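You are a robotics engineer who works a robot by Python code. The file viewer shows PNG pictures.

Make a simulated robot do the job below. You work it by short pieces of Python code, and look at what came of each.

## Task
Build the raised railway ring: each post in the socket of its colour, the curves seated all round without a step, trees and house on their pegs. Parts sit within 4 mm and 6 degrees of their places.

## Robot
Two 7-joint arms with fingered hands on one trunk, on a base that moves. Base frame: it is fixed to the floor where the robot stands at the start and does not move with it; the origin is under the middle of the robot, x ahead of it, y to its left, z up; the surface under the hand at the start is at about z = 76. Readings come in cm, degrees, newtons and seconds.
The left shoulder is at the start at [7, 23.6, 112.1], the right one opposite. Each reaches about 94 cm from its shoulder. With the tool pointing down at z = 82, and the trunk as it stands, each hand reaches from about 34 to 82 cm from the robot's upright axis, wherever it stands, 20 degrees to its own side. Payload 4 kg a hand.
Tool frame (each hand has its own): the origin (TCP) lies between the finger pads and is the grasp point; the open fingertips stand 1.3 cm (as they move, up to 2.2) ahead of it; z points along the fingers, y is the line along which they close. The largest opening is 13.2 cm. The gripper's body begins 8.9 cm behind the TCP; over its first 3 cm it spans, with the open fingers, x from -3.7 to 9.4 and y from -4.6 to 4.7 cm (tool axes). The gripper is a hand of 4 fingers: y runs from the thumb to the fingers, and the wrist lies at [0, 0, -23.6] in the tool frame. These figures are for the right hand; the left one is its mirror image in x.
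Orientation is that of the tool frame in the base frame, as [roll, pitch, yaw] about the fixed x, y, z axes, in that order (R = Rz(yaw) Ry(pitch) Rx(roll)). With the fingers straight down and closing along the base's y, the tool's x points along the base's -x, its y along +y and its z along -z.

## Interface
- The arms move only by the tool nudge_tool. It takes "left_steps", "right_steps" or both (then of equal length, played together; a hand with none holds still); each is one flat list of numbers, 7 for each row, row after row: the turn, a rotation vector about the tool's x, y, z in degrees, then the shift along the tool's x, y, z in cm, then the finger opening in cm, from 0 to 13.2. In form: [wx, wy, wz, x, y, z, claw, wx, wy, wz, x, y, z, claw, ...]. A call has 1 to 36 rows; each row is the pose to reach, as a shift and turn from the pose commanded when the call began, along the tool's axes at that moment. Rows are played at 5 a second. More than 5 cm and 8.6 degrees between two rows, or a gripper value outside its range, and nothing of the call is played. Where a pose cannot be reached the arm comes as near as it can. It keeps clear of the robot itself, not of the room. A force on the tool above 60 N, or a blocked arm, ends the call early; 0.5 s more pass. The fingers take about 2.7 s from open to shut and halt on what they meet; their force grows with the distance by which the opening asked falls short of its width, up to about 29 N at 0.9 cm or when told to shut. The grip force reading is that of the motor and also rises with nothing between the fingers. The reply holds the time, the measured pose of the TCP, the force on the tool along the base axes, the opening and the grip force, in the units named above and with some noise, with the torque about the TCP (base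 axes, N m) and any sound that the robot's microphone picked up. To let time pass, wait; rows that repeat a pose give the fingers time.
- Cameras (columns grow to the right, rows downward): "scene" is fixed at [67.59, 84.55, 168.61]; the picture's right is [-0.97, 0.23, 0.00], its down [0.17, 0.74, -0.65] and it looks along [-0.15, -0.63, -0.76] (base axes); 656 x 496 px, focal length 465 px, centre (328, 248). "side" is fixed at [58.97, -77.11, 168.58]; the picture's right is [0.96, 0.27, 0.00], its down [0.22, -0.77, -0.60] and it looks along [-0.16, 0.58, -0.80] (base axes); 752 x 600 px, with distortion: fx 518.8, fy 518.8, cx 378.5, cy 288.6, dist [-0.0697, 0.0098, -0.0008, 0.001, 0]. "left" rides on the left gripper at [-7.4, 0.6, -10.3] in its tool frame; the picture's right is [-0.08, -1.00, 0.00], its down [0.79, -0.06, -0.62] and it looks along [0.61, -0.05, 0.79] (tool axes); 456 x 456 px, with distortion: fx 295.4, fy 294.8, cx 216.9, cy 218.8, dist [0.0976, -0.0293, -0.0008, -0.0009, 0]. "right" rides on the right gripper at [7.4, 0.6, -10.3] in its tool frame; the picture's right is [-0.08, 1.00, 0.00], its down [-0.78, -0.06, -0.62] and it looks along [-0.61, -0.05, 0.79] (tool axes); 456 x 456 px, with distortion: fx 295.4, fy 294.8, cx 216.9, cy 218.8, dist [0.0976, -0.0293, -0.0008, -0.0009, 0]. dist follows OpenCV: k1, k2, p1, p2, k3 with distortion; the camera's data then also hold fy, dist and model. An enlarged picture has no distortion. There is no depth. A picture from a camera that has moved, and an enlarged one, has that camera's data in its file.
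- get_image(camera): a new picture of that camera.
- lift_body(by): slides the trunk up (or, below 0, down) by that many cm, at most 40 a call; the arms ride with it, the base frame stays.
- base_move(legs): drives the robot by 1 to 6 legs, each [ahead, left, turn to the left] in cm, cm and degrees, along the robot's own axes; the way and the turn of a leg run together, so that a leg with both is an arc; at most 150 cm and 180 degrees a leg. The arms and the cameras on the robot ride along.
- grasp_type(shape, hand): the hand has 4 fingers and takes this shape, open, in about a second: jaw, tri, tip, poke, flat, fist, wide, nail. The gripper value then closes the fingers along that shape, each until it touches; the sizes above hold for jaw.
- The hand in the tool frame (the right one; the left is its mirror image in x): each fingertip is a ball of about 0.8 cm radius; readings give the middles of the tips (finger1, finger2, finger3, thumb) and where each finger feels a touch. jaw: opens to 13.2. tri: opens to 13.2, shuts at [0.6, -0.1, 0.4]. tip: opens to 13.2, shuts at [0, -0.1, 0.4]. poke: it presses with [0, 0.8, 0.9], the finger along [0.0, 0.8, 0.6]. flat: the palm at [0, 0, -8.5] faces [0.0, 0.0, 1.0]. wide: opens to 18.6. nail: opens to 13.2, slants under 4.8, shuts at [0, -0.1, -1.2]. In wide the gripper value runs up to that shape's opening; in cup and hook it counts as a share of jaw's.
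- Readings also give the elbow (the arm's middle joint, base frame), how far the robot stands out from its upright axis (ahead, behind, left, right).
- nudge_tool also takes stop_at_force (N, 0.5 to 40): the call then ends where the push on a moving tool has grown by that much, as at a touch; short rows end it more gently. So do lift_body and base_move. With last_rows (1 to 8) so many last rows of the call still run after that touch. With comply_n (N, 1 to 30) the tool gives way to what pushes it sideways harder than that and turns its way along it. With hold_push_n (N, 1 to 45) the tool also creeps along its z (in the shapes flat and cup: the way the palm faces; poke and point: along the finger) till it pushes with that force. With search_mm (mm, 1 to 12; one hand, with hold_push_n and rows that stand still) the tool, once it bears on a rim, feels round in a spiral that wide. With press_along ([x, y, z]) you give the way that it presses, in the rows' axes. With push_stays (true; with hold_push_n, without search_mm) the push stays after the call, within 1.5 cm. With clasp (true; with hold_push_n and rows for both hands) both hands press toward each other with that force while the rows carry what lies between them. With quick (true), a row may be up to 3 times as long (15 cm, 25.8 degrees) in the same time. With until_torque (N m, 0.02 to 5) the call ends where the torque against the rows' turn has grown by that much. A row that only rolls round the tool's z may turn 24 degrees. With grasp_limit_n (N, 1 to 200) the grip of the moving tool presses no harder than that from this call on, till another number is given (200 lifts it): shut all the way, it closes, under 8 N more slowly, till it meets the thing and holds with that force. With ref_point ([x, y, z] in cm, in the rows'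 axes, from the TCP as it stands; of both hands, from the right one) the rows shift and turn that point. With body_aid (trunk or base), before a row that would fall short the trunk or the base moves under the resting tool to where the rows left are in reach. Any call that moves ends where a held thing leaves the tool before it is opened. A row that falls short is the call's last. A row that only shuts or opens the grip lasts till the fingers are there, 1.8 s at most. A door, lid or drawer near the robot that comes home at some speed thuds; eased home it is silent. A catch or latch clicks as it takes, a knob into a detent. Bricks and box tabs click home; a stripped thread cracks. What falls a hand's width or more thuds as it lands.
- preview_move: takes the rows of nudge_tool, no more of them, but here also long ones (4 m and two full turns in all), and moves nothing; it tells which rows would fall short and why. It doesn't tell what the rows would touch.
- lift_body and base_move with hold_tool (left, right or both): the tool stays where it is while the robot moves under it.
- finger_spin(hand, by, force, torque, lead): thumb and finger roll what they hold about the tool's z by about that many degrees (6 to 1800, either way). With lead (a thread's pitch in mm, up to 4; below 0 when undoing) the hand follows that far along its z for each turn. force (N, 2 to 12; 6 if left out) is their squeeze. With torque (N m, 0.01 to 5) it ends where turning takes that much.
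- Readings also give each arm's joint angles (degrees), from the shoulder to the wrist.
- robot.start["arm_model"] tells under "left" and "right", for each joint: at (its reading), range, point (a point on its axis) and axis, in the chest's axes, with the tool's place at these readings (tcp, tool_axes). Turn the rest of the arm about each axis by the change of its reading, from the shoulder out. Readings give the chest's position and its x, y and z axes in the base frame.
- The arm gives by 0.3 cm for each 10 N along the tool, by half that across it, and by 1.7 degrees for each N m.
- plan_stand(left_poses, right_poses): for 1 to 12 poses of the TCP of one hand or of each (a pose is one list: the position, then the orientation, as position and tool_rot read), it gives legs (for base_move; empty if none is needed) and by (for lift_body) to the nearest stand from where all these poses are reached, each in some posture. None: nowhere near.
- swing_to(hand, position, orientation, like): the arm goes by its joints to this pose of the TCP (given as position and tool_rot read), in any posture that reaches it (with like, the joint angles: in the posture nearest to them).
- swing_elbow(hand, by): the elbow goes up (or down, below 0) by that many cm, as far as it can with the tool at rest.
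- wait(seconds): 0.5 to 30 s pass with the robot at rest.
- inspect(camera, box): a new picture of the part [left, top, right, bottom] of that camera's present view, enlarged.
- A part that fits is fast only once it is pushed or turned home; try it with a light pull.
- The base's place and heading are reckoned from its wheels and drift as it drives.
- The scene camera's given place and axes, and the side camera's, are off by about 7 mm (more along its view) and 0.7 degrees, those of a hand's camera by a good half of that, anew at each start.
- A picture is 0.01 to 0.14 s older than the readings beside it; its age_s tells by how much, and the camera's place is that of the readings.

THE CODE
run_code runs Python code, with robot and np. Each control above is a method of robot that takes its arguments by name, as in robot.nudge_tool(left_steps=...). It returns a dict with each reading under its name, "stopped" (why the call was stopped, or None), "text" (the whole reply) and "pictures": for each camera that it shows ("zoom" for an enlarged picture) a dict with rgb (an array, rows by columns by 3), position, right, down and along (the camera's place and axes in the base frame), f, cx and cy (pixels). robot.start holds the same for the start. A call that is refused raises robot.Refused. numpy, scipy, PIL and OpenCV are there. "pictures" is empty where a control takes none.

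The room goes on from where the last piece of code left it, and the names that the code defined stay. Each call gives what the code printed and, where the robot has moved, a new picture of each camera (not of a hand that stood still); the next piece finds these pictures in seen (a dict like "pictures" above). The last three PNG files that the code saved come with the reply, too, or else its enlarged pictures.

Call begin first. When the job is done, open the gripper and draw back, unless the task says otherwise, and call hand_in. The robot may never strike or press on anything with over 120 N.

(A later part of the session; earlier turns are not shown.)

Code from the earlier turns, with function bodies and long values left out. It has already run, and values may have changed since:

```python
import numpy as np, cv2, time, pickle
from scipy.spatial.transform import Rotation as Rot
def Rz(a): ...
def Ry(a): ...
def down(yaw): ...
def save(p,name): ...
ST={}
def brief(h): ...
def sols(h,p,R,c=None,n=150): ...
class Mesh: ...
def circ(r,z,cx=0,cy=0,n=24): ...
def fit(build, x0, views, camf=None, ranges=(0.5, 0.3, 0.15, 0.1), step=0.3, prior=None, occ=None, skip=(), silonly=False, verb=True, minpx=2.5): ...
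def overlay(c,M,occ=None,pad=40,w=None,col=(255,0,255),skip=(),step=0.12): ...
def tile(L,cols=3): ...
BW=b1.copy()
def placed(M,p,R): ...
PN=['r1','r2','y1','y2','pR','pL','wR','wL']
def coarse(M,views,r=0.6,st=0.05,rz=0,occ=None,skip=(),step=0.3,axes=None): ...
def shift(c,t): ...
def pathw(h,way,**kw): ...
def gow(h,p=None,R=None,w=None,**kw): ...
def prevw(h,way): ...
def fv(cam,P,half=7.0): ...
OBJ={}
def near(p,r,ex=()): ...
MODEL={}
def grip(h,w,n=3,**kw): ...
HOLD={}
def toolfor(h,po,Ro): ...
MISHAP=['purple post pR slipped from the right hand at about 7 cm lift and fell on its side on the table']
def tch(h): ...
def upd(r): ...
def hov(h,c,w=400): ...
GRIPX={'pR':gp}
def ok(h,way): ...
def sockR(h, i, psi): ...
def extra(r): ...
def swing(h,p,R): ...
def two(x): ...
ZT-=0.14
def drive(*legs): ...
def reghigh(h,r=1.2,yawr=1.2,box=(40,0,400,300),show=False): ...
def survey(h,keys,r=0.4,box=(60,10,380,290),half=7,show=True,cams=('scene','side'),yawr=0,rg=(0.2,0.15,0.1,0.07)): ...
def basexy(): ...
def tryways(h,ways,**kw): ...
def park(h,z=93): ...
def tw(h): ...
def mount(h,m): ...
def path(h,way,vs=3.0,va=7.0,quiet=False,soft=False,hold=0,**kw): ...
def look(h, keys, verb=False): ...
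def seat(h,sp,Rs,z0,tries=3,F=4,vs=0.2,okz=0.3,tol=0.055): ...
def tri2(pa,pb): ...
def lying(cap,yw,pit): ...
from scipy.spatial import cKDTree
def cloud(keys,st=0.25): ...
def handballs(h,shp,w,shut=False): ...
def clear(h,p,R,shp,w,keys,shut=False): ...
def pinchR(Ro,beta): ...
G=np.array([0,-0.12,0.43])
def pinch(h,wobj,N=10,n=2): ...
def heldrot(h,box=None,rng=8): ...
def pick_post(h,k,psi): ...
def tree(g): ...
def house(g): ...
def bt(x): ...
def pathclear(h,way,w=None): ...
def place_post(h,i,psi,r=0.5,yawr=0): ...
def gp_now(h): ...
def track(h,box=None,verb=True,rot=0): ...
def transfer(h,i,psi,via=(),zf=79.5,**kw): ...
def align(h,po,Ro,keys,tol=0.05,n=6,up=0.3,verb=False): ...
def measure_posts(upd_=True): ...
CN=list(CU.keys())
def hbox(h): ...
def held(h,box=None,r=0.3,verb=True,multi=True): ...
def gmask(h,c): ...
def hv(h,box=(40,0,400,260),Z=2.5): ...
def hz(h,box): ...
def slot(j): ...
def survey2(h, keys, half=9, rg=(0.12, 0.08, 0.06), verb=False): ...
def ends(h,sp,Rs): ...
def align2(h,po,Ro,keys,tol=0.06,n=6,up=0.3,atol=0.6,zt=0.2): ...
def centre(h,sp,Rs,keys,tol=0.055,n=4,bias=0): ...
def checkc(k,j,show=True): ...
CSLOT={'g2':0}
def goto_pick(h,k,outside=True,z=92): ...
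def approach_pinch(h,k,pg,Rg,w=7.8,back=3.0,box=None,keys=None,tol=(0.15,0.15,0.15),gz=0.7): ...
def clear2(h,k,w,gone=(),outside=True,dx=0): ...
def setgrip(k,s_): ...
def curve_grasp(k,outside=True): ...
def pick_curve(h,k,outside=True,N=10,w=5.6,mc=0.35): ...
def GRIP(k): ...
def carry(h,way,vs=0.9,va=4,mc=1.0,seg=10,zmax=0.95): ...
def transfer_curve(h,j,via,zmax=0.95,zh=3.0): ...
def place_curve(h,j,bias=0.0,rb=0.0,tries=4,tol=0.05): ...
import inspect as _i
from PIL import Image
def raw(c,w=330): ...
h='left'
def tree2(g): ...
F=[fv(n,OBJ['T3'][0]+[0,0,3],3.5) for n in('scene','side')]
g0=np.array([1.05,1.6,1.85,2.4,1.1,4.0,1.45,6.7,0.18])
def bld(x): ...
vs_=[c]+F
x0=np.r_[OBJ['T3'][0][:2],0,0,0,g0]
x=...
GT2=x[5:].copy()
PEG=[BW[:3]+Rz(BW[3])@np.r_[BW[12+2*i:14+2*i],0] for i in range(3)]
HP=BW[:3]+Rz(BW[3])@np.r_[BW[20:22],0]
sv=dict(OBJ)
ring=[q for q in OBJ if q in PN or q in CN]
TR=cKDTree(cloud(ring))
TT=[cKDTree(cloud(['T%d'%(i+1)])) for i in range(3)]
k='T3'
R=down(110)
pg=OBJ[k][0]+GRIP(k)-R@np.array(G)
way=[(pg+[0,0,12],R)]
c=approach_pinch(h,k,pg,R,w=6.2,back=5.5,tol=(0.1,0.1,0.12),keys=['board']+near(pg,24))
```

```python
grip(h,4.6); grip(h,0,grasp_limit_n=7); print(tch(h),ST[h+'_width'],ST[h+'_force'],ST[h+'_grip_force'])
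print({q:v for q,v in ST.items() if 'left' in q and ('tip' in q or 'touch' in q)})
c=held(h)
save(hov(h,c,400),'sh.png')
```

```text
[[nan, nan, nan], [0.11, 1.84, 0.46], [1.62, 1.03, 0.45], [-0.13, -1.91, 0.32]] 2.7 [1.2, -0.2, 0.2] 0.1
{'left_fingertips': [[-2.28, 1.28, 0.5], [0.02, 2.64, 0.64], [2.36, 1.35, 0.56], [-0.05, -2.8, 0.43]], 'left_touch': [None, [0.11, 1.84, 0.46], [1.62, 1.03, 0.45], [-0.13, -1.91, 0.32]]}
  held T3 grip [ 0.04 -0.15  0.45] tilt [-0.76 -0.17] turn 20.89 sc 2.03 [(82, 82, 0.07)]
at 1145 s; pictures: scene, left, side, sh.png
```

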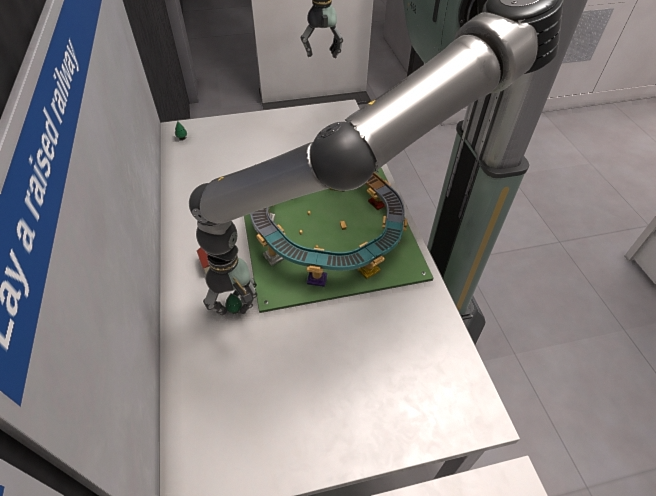

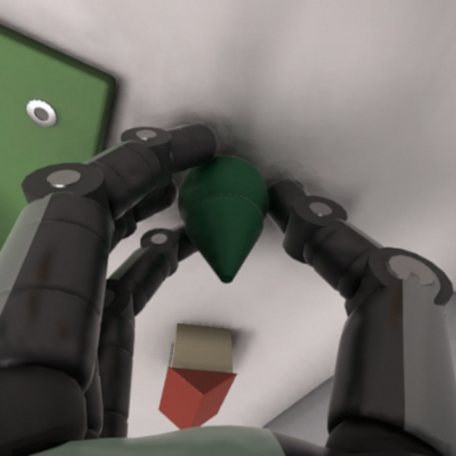

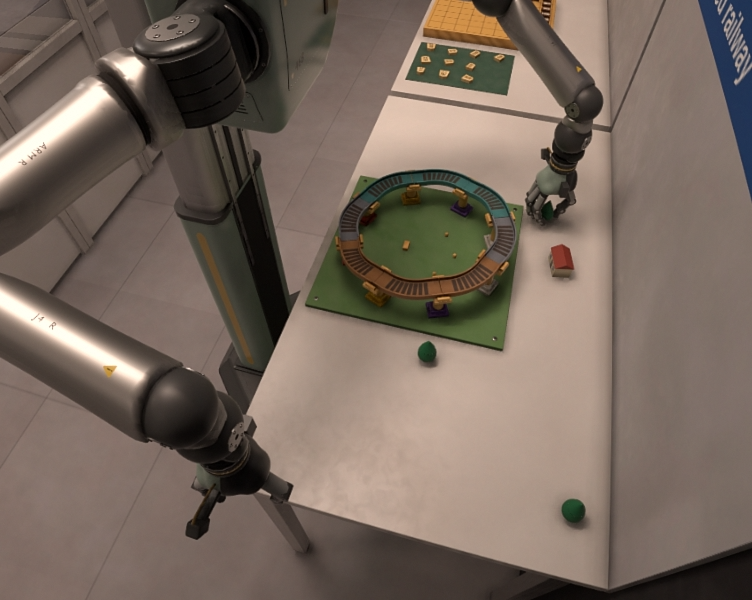

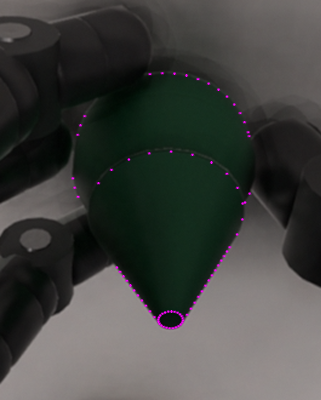

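```python
grip(h,0,grasp_limit_n=9); print(tch(h),ST[h+'_width'],ST[h+'_force'],ST[h+'_grip_force'],ST[h+'_fingertips'])
c=held(h)
if ST[h+'_grip_force']>5:
    gow(h,tw(h)[0]+[0,0,0.9],None,vs=0.25,quiet=True); upd(robot.wait(seconds=0.5)); c=held(h); print(tch(h),ST[h+'_width'],ST[h+'_grip_force'])
save(hov(h,c,400),'sh.png')
```

```text
[[-1.77, 0.71, 0.61], [0.05, 1.83, 0.45], [1.68, 0.66, 0.36], [-0.13, -1.97, 0.34]] 2.42 [-0.3, 0.0, -0.7] 9.6 [[-2.28, 0.92, 0.49], [0.0, 2.43, 0.55], [2.25, 0.7, 0.49], [-0.02, -2.68, 0.29]]
  held T3 grip [ 0.02 -0.04  0.38] tilt [-1.89 -0.35] turn 20.70 sc 2.11 [(76, 76, 0.08)]
  held T3 grip [ 0.02 -0.02  0.38] tilt [-1.24 -0.01] turn 19.73 sc 2.08 [(74, 74, 0.09)]
[[-1.74, 0.78, 0.45], [0.13, 1.77, 0.47], [1.73, 0.51, 0.51], [-0.19, -2.07, 0.34]] 2.39 9.8
at 1148 s; pictures: scene, left, side, sh.png
```

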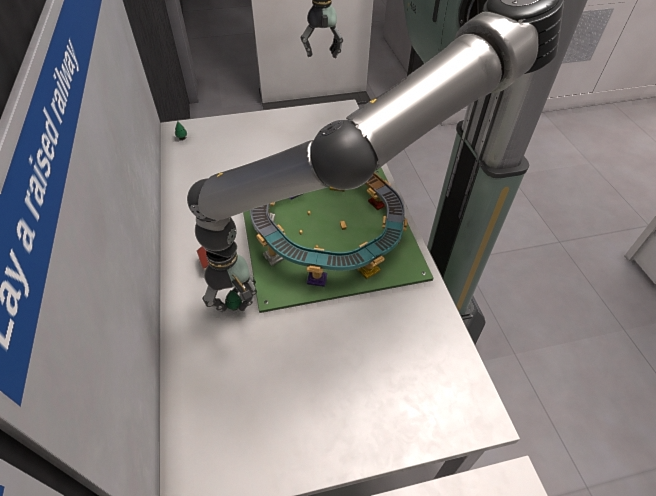

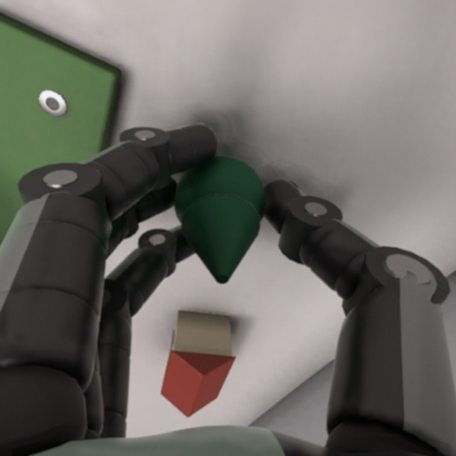

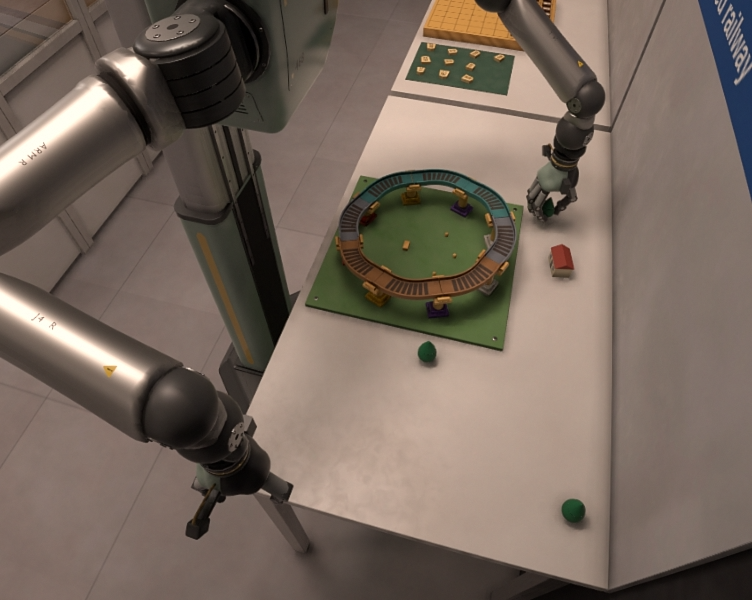

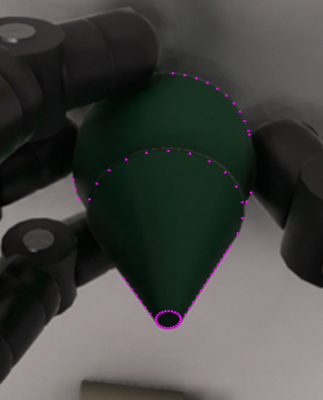

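```python
gow(h,tw(h)[0]+[0,0,2.5],None,vs=0.5,quiet=True); held(h)
survey2(h,['board']+near(tw(h)[0],24,[k]),half=5,verb=True); print(gp_now(h),np.degrees(np.arcsin(HOLD[h][2][:2,2])))
save(tile(survey2.ims(400)),'sh.png')
```

```text
held T3 grip [ 0.01 -0.04  0.37] tilt [-1.24 -0.43] turn 19.93 sc 2.14 [(75, 75, 0.07)]
  survey2 [-0.1   0.12  0.07 -0.01  0.02  0.02  0.05  0.22  0.01] [(230, 246, 0.17), (154, 154, 0.28), (1160, 1165, 0.18)]
[ 0.   -0.02  0.39] [-1.46 -0.38]
at 1151 s; pictures: scene, left, side, sh.png
```

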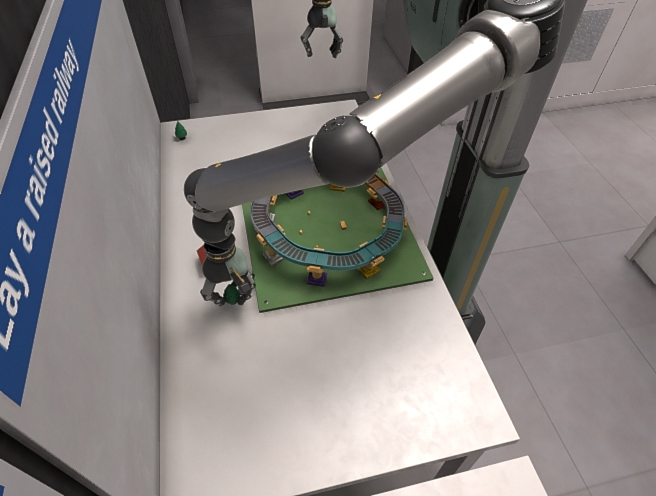

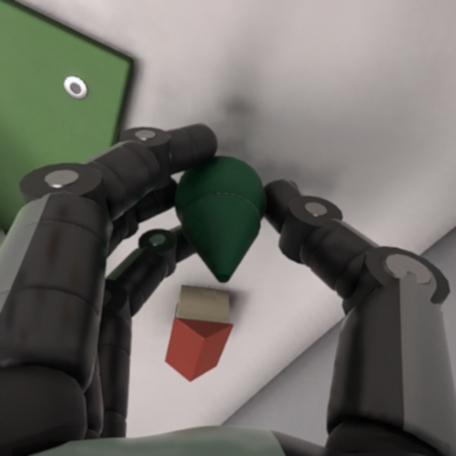

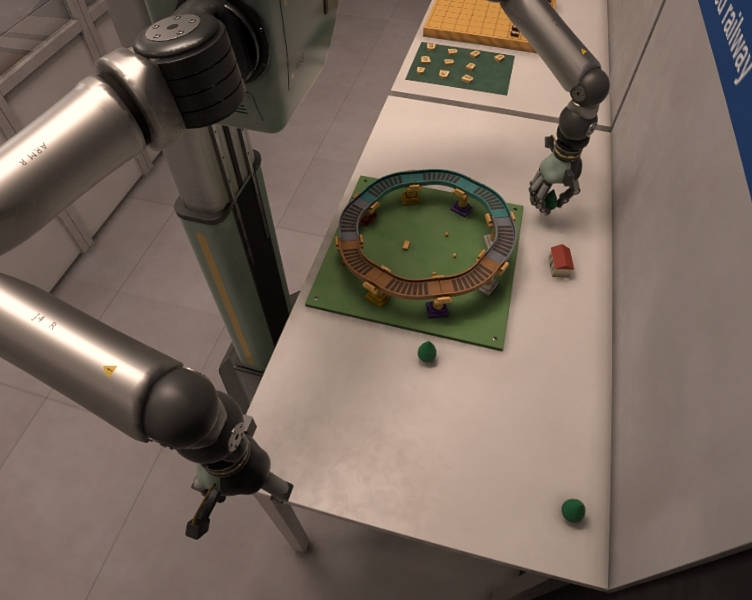

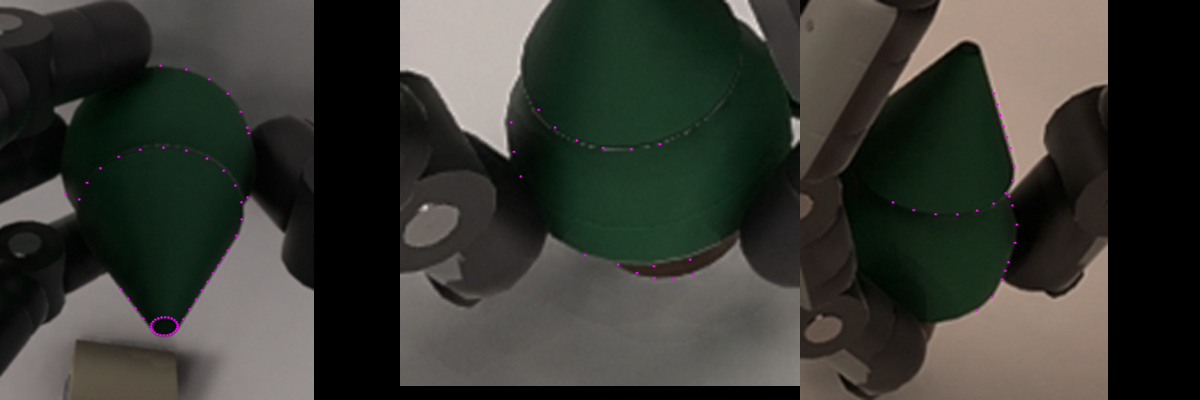

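```python
def treeR(h,yaw):
    Q=down(yaw)@HOLD[h][2]; return Rz(np.degrees(np.arctan2(Q[1,0],Q[0,0])))
def vclear(h,i,yaw,w=5.0,extra=()):
    T=cKDTree(cloud(ring+list(extra))); S=handballs(h,'jaw',w); R=down(yaw); pg=PEG[i]+[0,0,1.85]-R@np.array([0,-0.03,0.4])
    return round(min((T.query(S[:,:3]@R.T+pg+[0,0,dz])[0]-S[:,3]).min() for dz in np.arange(0,12,0.5)),2)
print([(y,vclear(h,1,y)) for y in range(155,195,5)])
Ro=treeR(h,172); pt,Rt=toolfor(h,PEG[1]+[0,0,4],Ro); p,R=tw(h)
way=[(np.r_[p[:2]+[-1,0],91.5],down(125)),(np.r_[pt[:2],91.5],Rt),(pt,Rt)]
carry(h,way,vs=1.0,va=5,seg=10,mc=0.9); c=held(h); save(hov(h,c,300),'sh.png')
```

```text
[(155, np.float64(1.2)), (160, np.float64(1.58)), (165, np.float64(1.98)), (170, np.float64(2.44)), (175, np.float64(2.04)), (180, np.float64(1.63)), (185, np.float64(1.25)), (190, np.float64(0.91))]
  path clearance (hand, load, wall) [2.6, 2.3, 12.1]
  ! ['heard: thud', 'stopped in row 5 (left hand): the held thing left the tool; the commanded pose is now the measured one']
left p=[71.07 18.76 91.39] rot=[-180.     0.2  -48.7] F=[-0.2  0.6  0.2] M=[ 0.    0.03 -0.03] w=0.89 g=0.0 q=[  84   36 -102   83  -73   -4   -1]
Traceback (most recent call last):
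  File "code110", line 10, in <module>
    carry(h,way,vs=1.0,va=5,seg=10,mc=0.9); c=held(h); save(hov(h,c,300),'sh.png')
    ~~~~~^^^^^^^^^^^^^^^^^^^^^^^^^^^^^^^^^
  File "code94", line 11, in carry
    pathw(h,[(a,b,None) for a,b,_ in rows[i:i+seg]],vs=vs*1.4,va=va*1.4,quiet=True); c=track(h,verb=False)
    ~~~~~^^^^^^^^^^^^^^^^^^^^^^^^^^^^^^^^^^^^^^^^^^^^^^^^^^^^^^^^^^^^^^^^^^^^^^^^^^
Halt: ['heard: thud', 'stopped in row 5 (left hand): the held thing left the tool; the commanded pose is now the measured one']
at 1155 s; pictures: scene, left, side, 2065_zoom.png
```

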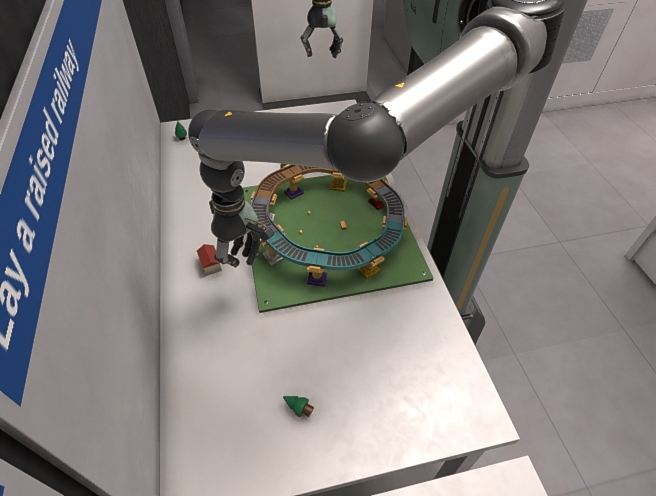

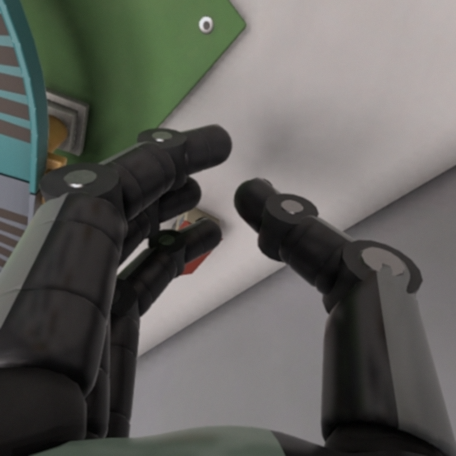

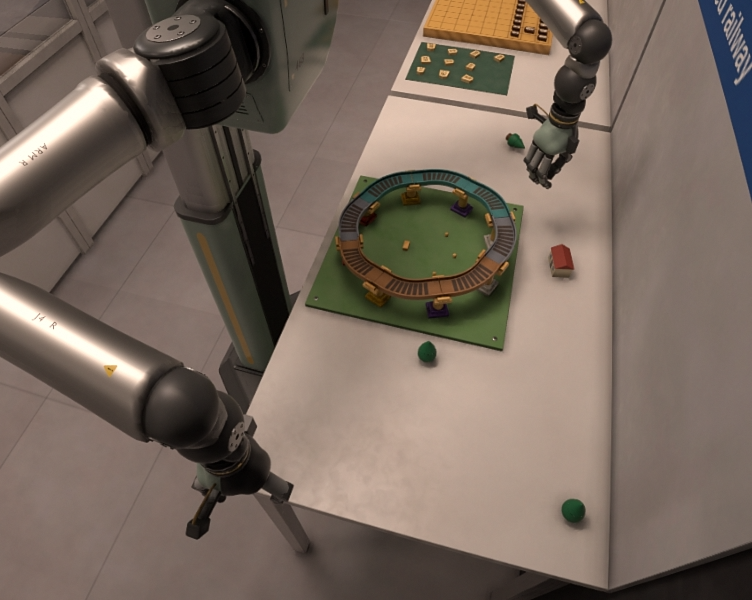

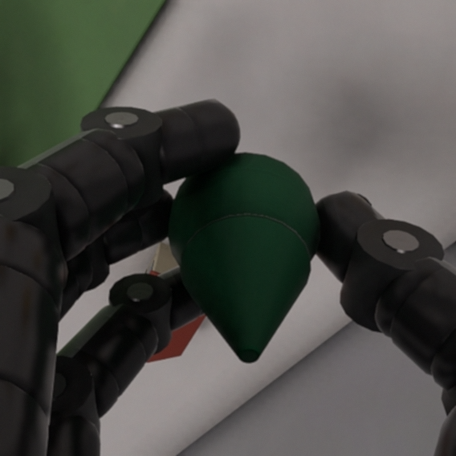

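```python
MISHAP.append('Tree T3 slipped out of the left hand about 13 cm above the table on the carry, thudded and rolled onto its side on the table.')
lastH=HOLD.pop(h); print(lastH[1]+lastH[2]@GRIP('T3'),np.degrees(np.arcsin(lastH[2][:2,2])))
way=[((62,36,97),down(110)),((44,42,97),down(90))]; ok(h,way); pathw(h,[(a,b,6.2) for a,b in way],quiet=True)
for q,j in CSLOT.items():
    if q in('t3','g2','t1'): checkc(q,j,show=False)
def ray(c,u,v,z):
    d=np.array(c['along'])+(u-c['cx'])/c['f']*np.array(c['right'])+(v-c['cy'])/c['f']*np.array(c['down']); p=np.array(c['position']); return p+d*(z-p[2])/d[2]
cs=robot.get_image(camera='scene')['pictures']['scene']
P_=ray(cs,298,405,77.8); print(P_)
F=[fv(n,P_,3) for n in('scene','side')]
W_=Image.new('RGB',(1200,480))
for i,c in enumerate(F): W_.paste(raw(c,600),(600*i,0))
W_.save('a.png'); print([c['rgb'].shape for c in F])
```

```text
[ 0.   -0.02  0.39] [-1.6  -0.28]
  placed g2 slot 0 ends (radial,along,z) [[0.02, 0.01, 0.06], [0.05, -0.01, 0.01]] rot [-0.2  -0.32 -0.11] [(747, 747, 0.19), (736, 746, 0.21)]
  placed t3 slot 1 ends (radial,along,z) [[0.04, 0.02, 0.03], [0.02, -0.0, 0.05]] rot [0.11 0.03 0.12] [(718, 719, 0.14), (702, 702, 0.15)]
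  placed t1 slot 2 ends (radial,along,z) [[0.07, -0.09, 0.05], [-0.02, -0.11, 0.07]] rot [ 0.11  0.1  -0.01] [(595, 595, 0.15), (702, 702, 0.16)]
[65.08 47.76 77.8 ]
[(496, 656, 3), (599, 752, 3)]
at 1160 s; pictures: scene, left, side, a.png
```

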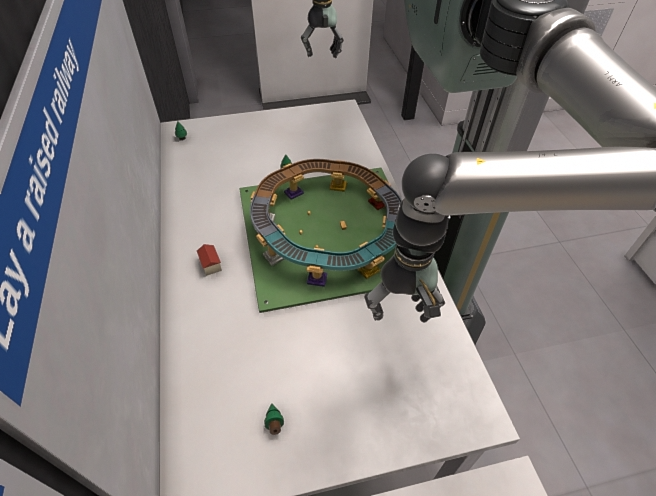

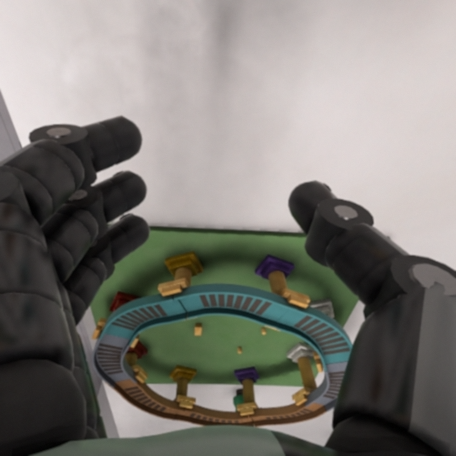

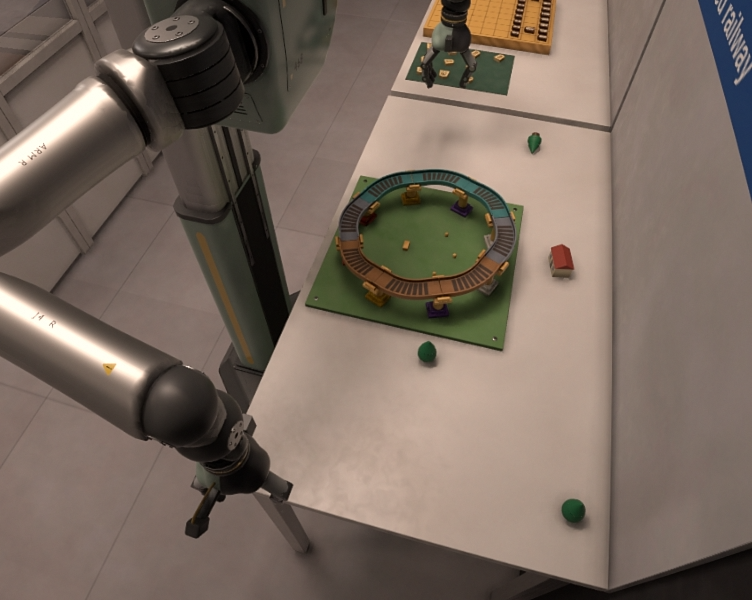

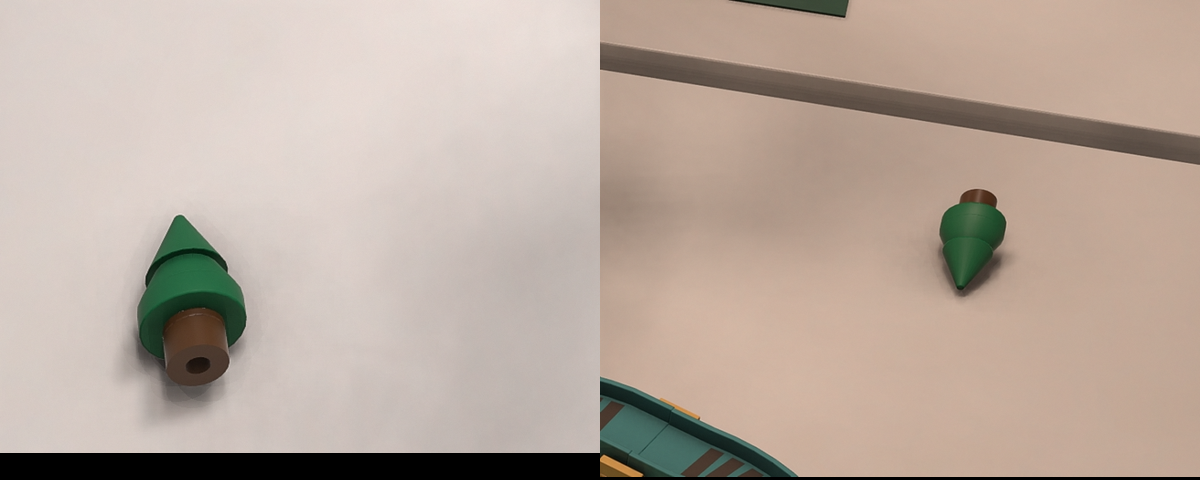

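```python
def greenblob(box=(170,330,520,490)):
    c=robot.get_image(camera='scene')['pictures']['scene']; a=c['rgb'].astype(int); m=(a[...,1]>a[...,0]+25)&(a[...,1]>a[...,2]+10)
    m[:box[1]]=0; m[box[3]:]=0; m[:,:box[0]]=0; m[:,box[2]:]=0; v,u=np.nonzero(m); return ray(c,u.mean(),v.mean(),77.7),len(u)
for i in range(5):
    upd(robot.wait(seconds=1.5)); print(ST['time'],greenblob())
P_=greenblob()[0]
F=[fv(n,P_,3) for n in('scene','side')]
W_=Image.new('RGB',(1200,480))
for i,c in enumerate(F): W_.paste(raw(c,600),(600*i,0))
W_.save('a.png')
```

```text
1161.3 (array([70.23, 48.42, 77.7 ]), 162)
1162.8 (array([70.23, 48.41, 77.7 ]), 161)
1164.3 (array([70.23, 48.42, 77.7 ]), 163)
1165.8 (array([70.24, 48.4 , 77.7 ]), 160)
1167.3 (array([70.23, 48.42, 77.7 ]), 162)
at 1167 s; pictures: scene, side, a.png
```

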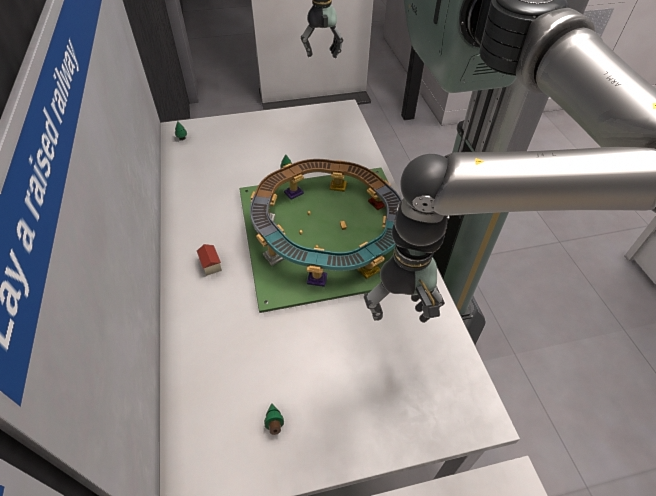

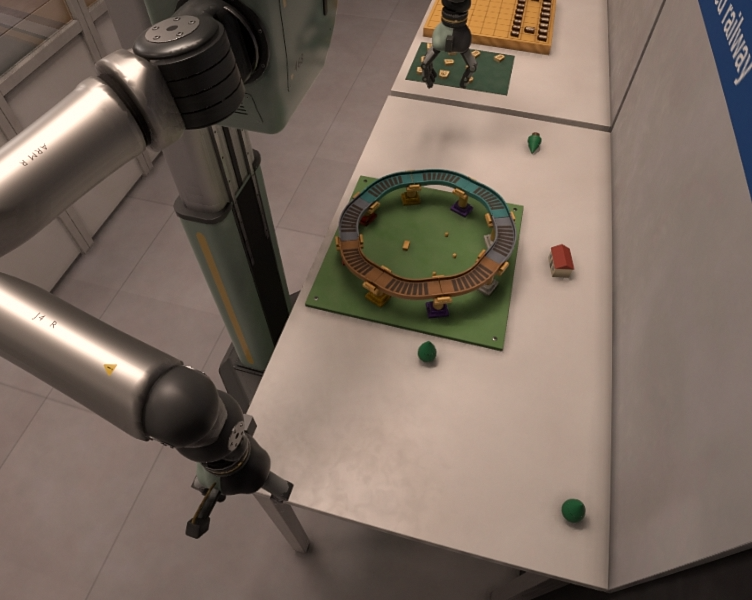

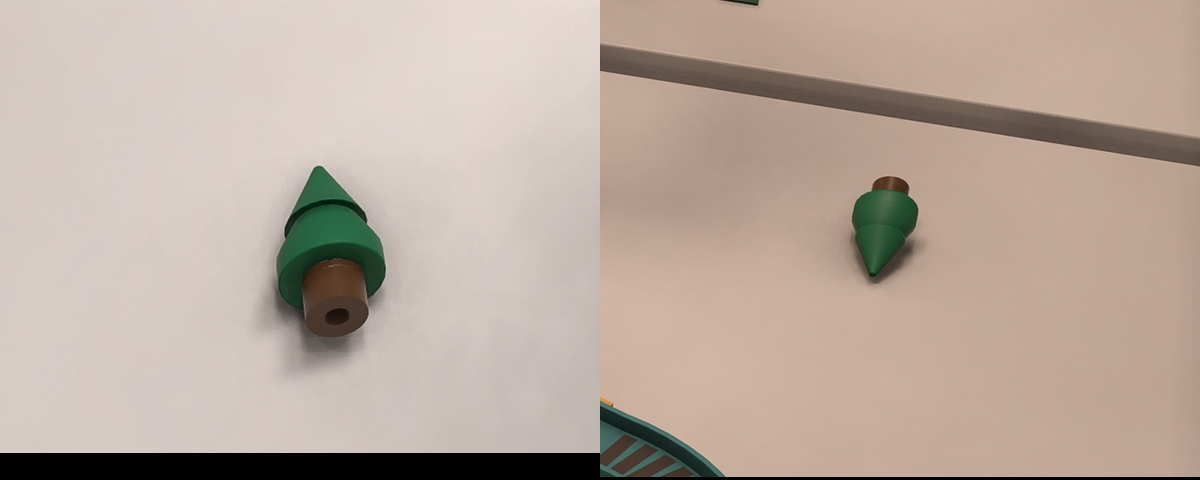

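```python
def lying(x):  # band-top centre x,y,z, heading of the tip, pitch (down +)
    R=Rz(x[3])@Ry(90+x[4]); return np.array(x[:3])-R@np.array([0,0,2.6]),R
bl=lambda x:placed(MODEL['T3'],*lying(x))
best=None
for hd in(-110,-100,-90):
  for pt_ in (10,18):
    x0=np.r_[P_[:2],ZT+1.8,hd,pt_]; x0[:3]+=coarse(bl(x0),F,r=0.8,st=0.1)[0]
    x=fit(bl,x0,F,ranges=(0.3,0.2,0.12,0.08,0.05),step=0.12,verb=False); sc=coarse(bl(x),F,r=0)[1]; print(x,fit.info,sc)
    if best is None or sc>best[0]: best=(sc,x)
x=best[1]; OBJ['T3']=lying(x); XL=x
save(tile([overlay(v,bl(x),w=450,pad=40,step=0.15) for v in F]),'sh.png')
import types
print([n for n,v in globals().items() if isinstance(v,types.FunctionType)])
```

```text
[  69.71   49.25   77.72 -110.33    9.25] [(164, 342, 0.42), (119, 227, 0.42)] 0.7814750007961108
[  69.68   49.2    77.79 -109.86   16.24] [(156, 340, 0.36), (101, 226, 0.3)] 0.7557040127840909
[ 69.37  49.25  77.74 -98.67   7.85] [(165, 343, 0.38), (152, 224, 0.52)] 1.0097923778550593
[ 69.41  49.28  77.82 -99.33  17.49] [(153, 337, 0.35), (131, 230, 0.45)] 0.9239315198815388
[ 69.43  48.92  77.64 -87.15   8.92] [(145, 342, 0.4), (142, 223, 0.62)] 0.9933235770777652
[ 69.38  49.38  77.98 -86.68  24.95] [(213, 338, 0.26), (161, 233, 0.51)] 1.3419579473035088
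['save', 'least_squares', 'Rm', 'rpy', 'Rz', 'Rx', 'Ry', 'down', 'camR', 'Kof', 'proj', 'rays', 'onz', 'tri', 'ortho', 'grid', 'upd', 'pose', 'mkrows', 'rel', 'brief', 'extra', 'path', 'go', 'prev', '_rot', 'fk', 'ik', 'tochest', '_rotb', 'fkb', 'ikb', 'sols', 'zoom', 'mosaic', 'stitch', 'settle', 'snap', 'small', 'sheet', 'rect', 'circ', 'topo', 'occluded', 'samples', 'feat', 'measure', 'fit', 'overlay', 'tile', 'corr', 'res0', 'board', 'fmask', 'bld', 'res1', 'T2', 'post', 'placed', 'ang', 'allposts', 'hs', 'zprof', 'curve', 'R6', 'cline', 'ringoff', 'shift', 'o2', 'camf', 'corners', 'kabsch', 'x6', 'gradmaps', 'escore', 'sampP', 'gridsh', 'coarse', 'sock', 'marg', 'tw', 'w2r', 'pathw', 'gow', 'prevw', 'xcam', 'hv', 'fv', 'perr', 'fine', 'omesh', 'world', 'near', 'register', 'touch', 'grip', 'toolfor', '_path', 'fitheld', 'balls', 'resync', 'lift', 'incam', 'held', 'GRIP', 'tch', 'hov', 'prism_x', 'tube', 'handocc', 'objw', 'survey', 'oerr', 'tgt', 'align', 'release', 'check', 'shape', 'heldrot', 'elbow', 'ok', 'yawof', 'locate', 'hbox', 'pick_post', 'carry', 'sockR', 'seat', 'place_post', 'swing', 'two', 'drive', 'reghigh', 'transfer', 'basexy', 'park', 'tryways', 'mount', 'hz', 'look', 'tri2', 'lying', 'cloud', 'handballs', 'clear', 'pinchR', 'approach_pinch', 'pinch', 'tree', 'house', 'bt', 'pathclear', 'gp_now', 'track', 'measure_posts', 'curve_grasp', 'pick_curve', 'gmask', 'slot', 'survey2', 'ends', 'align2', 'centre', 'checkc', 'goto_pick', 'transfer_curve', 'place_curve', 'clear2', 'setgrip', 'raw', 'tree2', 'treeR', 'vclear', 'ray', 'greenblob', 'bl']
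at 1167 s; pictures: sh.png
```

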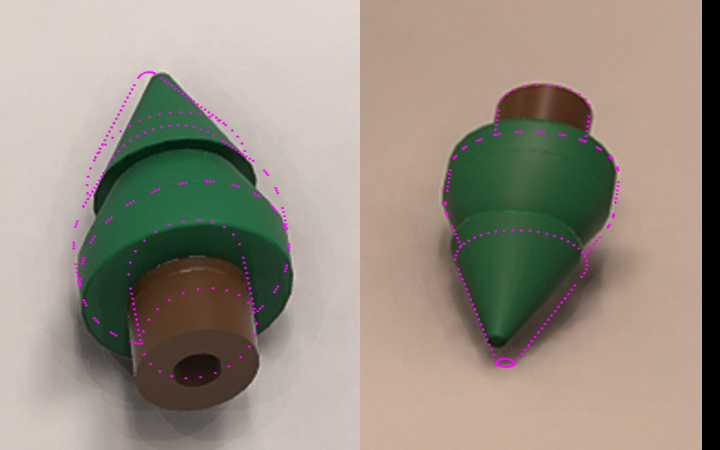

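```python
def rayd(c,u,v,w=600):
    s=c['rgb'].shape[1]/w; u*=s; v*=s
    d=np.array(c['along'])+(u-c['cx'])/c['f']*np.array(c['right'])+(v-c['cy'])/c['f']*np.array(c['down']); return np.array(c['position']),d/np.linalg.norm(d)
def tri3(L):
    A=sum(np.eye(3)-np.outer(d,d) for p,d in L); b=sum((np.eye(3)-np.outer(d,d))@p for p,d in L); X=np.linalg.solve(A,b); return X,[np.linalg.norm(np.cross(X-p,d)) for p,d in L]
tp,e1=tri3([rayd(F[0],319,168),rayd(F[1],272,275)]); bs,e2=tri3([rayd(F[0],337,316),rayd(F[1],291,185)])
print(tp,e1,bs,e2,np.linalg.norm(tp-bs))
ax=(tp-bs)/np.linalg.norm(tp-bs); x0=np.r_[bs+2.6*ax,np.degrees(np.arctan2(ax[1],ax[0])),-np.degrees(np.arcsin(ax[2]))]; print(x0)
x=fit(bl,x0,F,ranges=(0.2,0.12,0.08,0.05),step=0.12,verb=False); print(x,fit.info)
OBJ['T3']=lying(x); XL=x
save(tile([overlay(v,bl(x),w=450,pad=40,step=0.15) for v in F]),'sh.png')
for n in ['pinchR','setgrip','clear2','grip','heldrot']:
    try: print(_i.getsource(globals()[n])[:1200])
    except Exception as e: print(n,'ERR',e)
```

```text
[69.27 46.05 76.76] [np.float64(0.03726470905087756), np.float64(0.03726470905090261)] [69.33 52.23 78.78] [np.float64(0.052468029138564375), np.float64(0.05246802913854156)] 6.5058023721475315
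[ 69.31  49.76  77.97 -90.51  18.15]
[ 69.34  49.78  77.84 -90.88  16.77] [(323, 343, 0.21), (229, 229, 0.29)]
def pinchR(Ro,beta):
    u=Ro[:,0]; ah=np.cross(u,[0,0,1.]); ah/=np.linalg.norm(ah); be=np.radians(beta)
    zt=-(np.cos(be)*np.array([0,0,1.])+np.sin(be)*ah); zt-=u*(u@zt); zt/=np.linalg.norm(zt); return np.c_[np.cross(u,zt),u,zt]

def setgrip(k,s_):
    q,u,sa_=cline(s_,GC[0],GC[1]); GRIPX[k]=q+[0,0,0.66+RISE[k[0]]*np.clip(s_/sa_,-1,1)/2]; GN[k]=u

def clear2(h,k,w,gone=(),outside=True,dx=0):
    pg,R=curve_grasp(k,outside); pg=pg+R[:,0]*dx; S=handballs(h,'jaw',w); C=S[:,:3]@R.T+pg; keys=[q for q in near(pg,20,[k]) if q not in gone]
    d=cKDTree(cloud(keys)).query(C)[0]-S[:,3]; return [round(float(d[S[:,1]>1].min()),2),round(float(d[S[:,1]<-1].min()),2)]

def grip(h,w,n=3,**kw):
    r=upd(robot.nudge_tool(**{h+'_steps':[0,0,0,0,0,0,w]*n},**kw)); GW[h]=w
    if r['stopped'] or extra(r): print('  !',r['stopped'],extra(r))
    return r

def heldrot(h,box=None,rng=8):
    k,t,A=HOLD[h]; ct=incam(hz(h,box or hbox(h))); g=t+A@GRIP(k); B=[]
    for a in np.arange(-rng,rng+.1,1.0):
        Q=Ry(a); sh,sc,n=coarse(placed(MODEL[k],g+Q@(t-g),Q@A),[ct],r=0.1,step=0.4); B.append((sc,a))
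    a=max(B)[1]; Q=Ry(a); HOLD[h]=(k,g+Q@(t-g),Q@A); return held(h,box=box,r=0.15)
at 1167 s; pictures: sh.png
```

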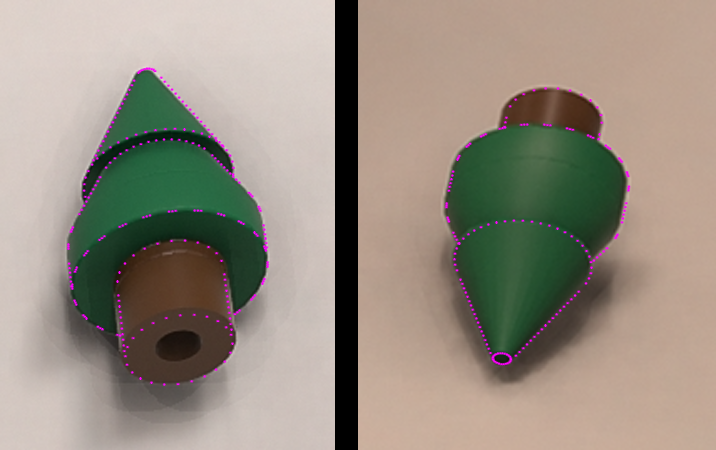

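```python
import datetime; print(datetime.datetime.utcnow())
k='T3'; GRIPX[k]=np.array([0,0,2.05]); G=np.array(G)
def upR(psi,b,s):   # tool turn with the tree upright: leaning b with the camera low, fingers' side raised by s
    R=down(psi)@Ry(b); 
    if (R@np.array([-1,0,0]))[2]>0: R=down(psi)@Ry(-b)
    ax=np.cross(R[:,1],[0,0,1.]); return Rot.from_rotvec(ax/np.linalg.norm(ax)*np.radians(s)).as_matrix()@R
po,Ro=OBJ[k]; gw=po+Ro@GRIP(k)
def tclear(p,R,w,shut):
    S=handballs(h,'tip',w,shut); z=(S[:,:3]@R.T+p)[:,2]-S[:,3]-ZT; j=z.argmin(); return round(z[j],2),np.round(S[j,:3],1).tolist()
for b,s in((40,3),(44,3),(47,4)):
    Ru=upR(0,b,s); pu=np.array([0,0,ZT+2.05])-Ru@G; print('b',b,'release',tclear(pu,Ru,3.6,True),tclear(pu,Ru,6,False))
    B=[]
    for ps in range(0,360,2):
        R=Ro@upR(ps,b,s); p=gw-R@G; B.append((min(tclear(p,R,3.6,True)[0],tclear(p,R,6,False)[0]),ps))
    cl,ps=max(B); R=Ro@upR(ps,b,s); p=gw-R@G; print('   pick',cl,ps,p,R[:,1],R[:,2],tclear(p,R,3.6,True),tclear(p,R,6,False))
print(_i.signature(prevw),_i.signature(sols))
b,s=44,3; R=Ro@upR(max((min(tclear(gw-(Ro@upR(q,b,s))@G,Ro@upR(q,b,s),3.6,True)[0],tclear(gw-(Ro@upR(q,b,s))@G,Ro@upR(q,b,s),6,False)[0]),q) for q in range(0,360,2))[1],b,s); RP=R; PG=gw-R@G
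way=[((60,45,92),down(90)),(PG-RP[:,2]*5+[0,0,6],RP),(PG-RP[:,2]*4,RP),(PG,RP)]
print(prevw(h,[(a,b_,None) for a,b_ in way]))
Image.new('RGB',(8,8)).save('z.png')
```

```text
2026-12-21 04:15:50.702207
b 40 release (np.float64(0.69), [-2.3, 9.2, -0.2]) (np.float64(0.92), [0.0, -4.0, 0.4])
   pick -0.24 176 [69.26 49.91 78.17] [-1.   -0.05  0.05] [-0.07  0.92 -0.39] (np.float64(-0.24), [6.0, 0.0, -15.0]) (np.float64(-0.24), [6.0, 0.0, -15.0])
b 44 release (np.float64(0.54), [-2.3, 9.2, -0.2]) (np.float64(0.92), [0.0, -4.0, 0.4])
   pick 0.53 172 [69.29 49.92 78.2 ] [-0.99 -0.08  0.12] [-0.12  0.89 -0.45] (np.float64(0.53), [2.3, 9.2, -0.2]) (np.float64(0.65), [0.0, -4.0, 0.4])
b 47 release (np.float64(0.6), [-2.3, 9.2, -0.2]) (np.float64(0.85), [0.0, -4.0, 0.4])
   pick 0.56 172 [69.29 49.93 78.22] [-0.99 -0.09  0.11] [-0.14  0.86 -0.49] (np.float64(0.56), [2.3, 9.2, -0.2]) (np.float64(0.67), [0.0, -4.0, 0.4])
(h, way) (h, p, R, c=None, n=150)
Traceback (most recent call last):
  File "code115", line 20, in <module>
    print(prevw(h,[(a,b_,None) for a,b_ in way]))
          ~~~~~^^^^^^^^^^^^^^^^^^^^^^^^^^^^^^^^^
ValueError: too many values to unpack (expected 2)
at 1167 s; pictures: none, as the robot has not moved
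```

```python
from scipy.spatial.transform import Slerp
b,s=47,4; RP=Ro@upR(171,b,s); PG=gw-RP@G; print(tclear(PG,RP,3.6,True),tclear(PG,RP,6,False))
AR=RP.T@Ro   # tree axes in tool
def rightway(yawadd,end,n=10,hh=0.7):
    W=[]; u=Ro[:,2]; ax=np.cross(u,[0,0,1.]); an=np.degrees(np.arctan2(np.linalg.norm(ax),u[2])); ax/=np.linalg.norm(ax)
    R1=Rz(yawadd)@Rot.from_rotvec(ax*np.radians(an)).as_matrix()@RP; V=MODEL[k].verts()
    for t in np.linspace(0,1,n+1):
        R=Rz(yawadd*t)@Rot.from_rotvec(ax*np.radians(an*t)).as_matrix()@RP; Q=R@AR
        low=((V-GRIP(k))@Q.T)[:,2].min(); g=np.r_[gw[:2]*(1-t)+np.array(end)*t,ZT-low+hh]; W.append((g-R@G,R))
    return W
app=[((60,45,92),down(90)),(PG-RP[:,2]*5+[0,0,5],RP),(PG-RP[:,2]*4,RP),(PG,RP)]
for ya,end in((0,(55,42)),(45,(60,45)),(80,(62,45))):
    W=rightway(ya,end); print(ya,[tclear(p,R,3.6,True)[0] for p,R in W],W[-1][1][:,2])
    try: ok(h,app+W); print('ok')
    except Exception as e: print(str(e)[:600])
Image.new('RGB',(8,8)).save('z.png')
```

```text
(np.float64(0.72), [2.3, 9.2, -0.2]) (np.float64(0.61), [0.0, -4.0, 0.4])
0 [np.float64(1.34), np.float64(1.31), np.float64(1.26), np.float64(1.25), np.float64(1.19), np.float64(1.38), np.float64(1.56), np.float64(1.68), np.float64(1.73), np.float64(1.72), np.float64(1.3)] [-0.17 -0.71 -0.68]
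left hand would fall short: row 5 (row 5: joint 3, 5 at its end (1 is at the shoulder); short by 5.6 cm and 0.0 degrees; another posture of the arm reaches the last pose; with body_aid the robot looks for a place from which the rows are in reach)
45 [np.float64(1.34), np.float64(1.31), np.float64(1.26), np.float64(1.25), np.float64(1.19), np.float64(1.38), np.float64(1.56), np.float64(1.68), np.float64(1.73), np.float64(1.72), np.float64(1.3)] [ 0.38 -0.63 -0.68]
left hand would fall short: row 5 (row 5: joint 3, 5 at its end (1 is at the shoulder); short by 5.6 cm and 0.0 degrees; another posture of the arm reaches the last pose; with body_aid the robot looks for a place from which the rows are in reach)
80 [np.float64(1.34), np.float64(1.31), np.float64(1.26), np.float64(1.25), np.float64(1.19), np.float64(1.38), np.float64(1.56), np.float64(1.68), np.float64(1.73), np.float64(1.72), np.float64(1.3)] [ 0.67 -0.29 -0.68]
left hand would fall short: row 5 (row 5: joint 3, 5 at its end (1 is at the shoulder); short by 5.6 cm and 0.0 degrees; another posture of the arm reaches the last pose; with body_aid the robot looks for a place from which the rows are in reach)
at 1167 s; pictures: scene, side, z.png
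```

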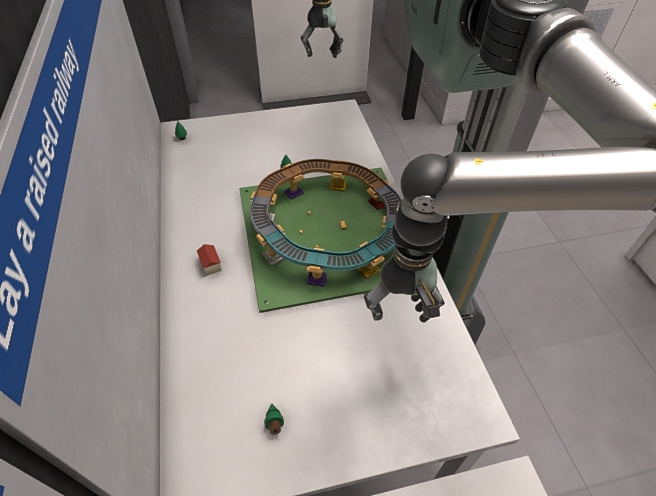

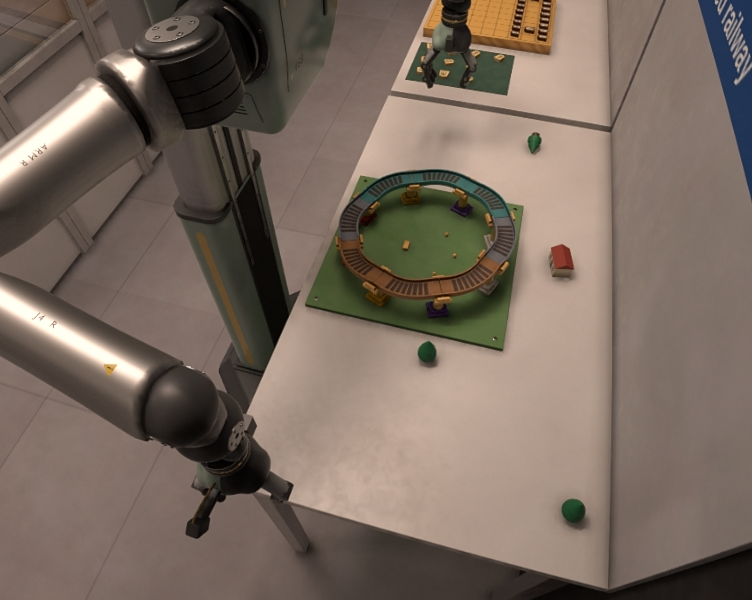

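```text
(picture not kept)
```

```python
ch=np.array(ST['chest position']); print(ch,ST['trunk travel left (down, up)'],ST['left_joint angles'])
W=rightway(45,(62,45))
for dy in(0,8,16):
  for z in(110,118,126):
    c_=np.array([ch[0],ch[1]+dy,z]); o=[]
    for p,R in [(PG,RP),W[3],W[6],W[-1]]:
        Q,M=sols(h,p,R,c_,n=80); o.append((int(M[0]),np.round(Q[0]).astype(int).tolist()) if len(Q) else None)
    print(dy,z,o)
```

```text
[ 14.38  -4.11 135.13] [-83.3, 10.7] [88.4, 98.6, -103.5, 128.4, -77.7, -9.5, -61.0]
0 110 [(3, [52, -19, 45, 72, 76, 11, 56]), (11, [104, -12, 120, 81, 42, 40, 21]), (18, [115, 12, 129, 78, 60, 39, 25]), (47, [2, 99, -30, 91, -28, 46, -36])]
0 118 [(5, [49, -17, 50, 61, 72, 13, 67]), (15, [99, -8, 130, 77, 30, 38, 19]), (18, [103, 12, 129, 72, 62, 30, 28]), (50, [58, 88, -88, 83, -33, 43, -46])]
0 126 [(14, [41, 25, -68, 41, 70, -99, 142]), (17, [86, -6, 125, 66, 37, 34, 30]), (19, [87, 55, -122, 61, -64, 23, -58]), (54, [36, 79, -72, 72, -30, 43, -51])]
8 110 [None, (5, [112, -18, 135, 89, 27, 44, 18]), (15, [112, -3, 123, 87, 69, 29, 32]), (40, [84, 94, -101, 103, -41, 31, -36])]
8 118 [(1, [46, -22, 40, 60, 82, 12, 75]), (6, [102, -16, 135, 83, 27, 39, 23]), (17, [102, -2, 124, 83, 67, 21, 33]), (46, [8, 88, -37, 97, -30, 31, -39])]
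8 126 [(5, [48, -16, 48, 39, 78, 17, 90]), (8, [89, 26, -139, 61, -74, 12, -42]), (22, [91, 54, -124, 76, -61, 18, -44]), (56, [37, 81, -75, 88, -22, 31, -42])]
16 110 [None, (2, [113, 20, -145, 82, -80, 26, -32]), (9, [-51, 138, 25, 99, -50, 33, -19]), (29, [-20, 76, 14, 113, -54, 16, -33])]
16 118 [None, (5, [102, 20, -141, 75, -78, 19, -31]), (14, [99, 53, -118, 90, -70, 15, -31]), (37, [-10, 76, -8, 107, -43, 15, -40])]
16 126 [(0, [53, -23, 59, 35, 80, 30, 95]), (7, [90, 18, -140, 65, -74, 15, -33]), (21, [88, 50, -118, 84, -62, 12, -34]), (46, [2, 71, -29, 97, -37, 16, -47])]
at 1167 s; pictures: none, as the robot has not moved
```

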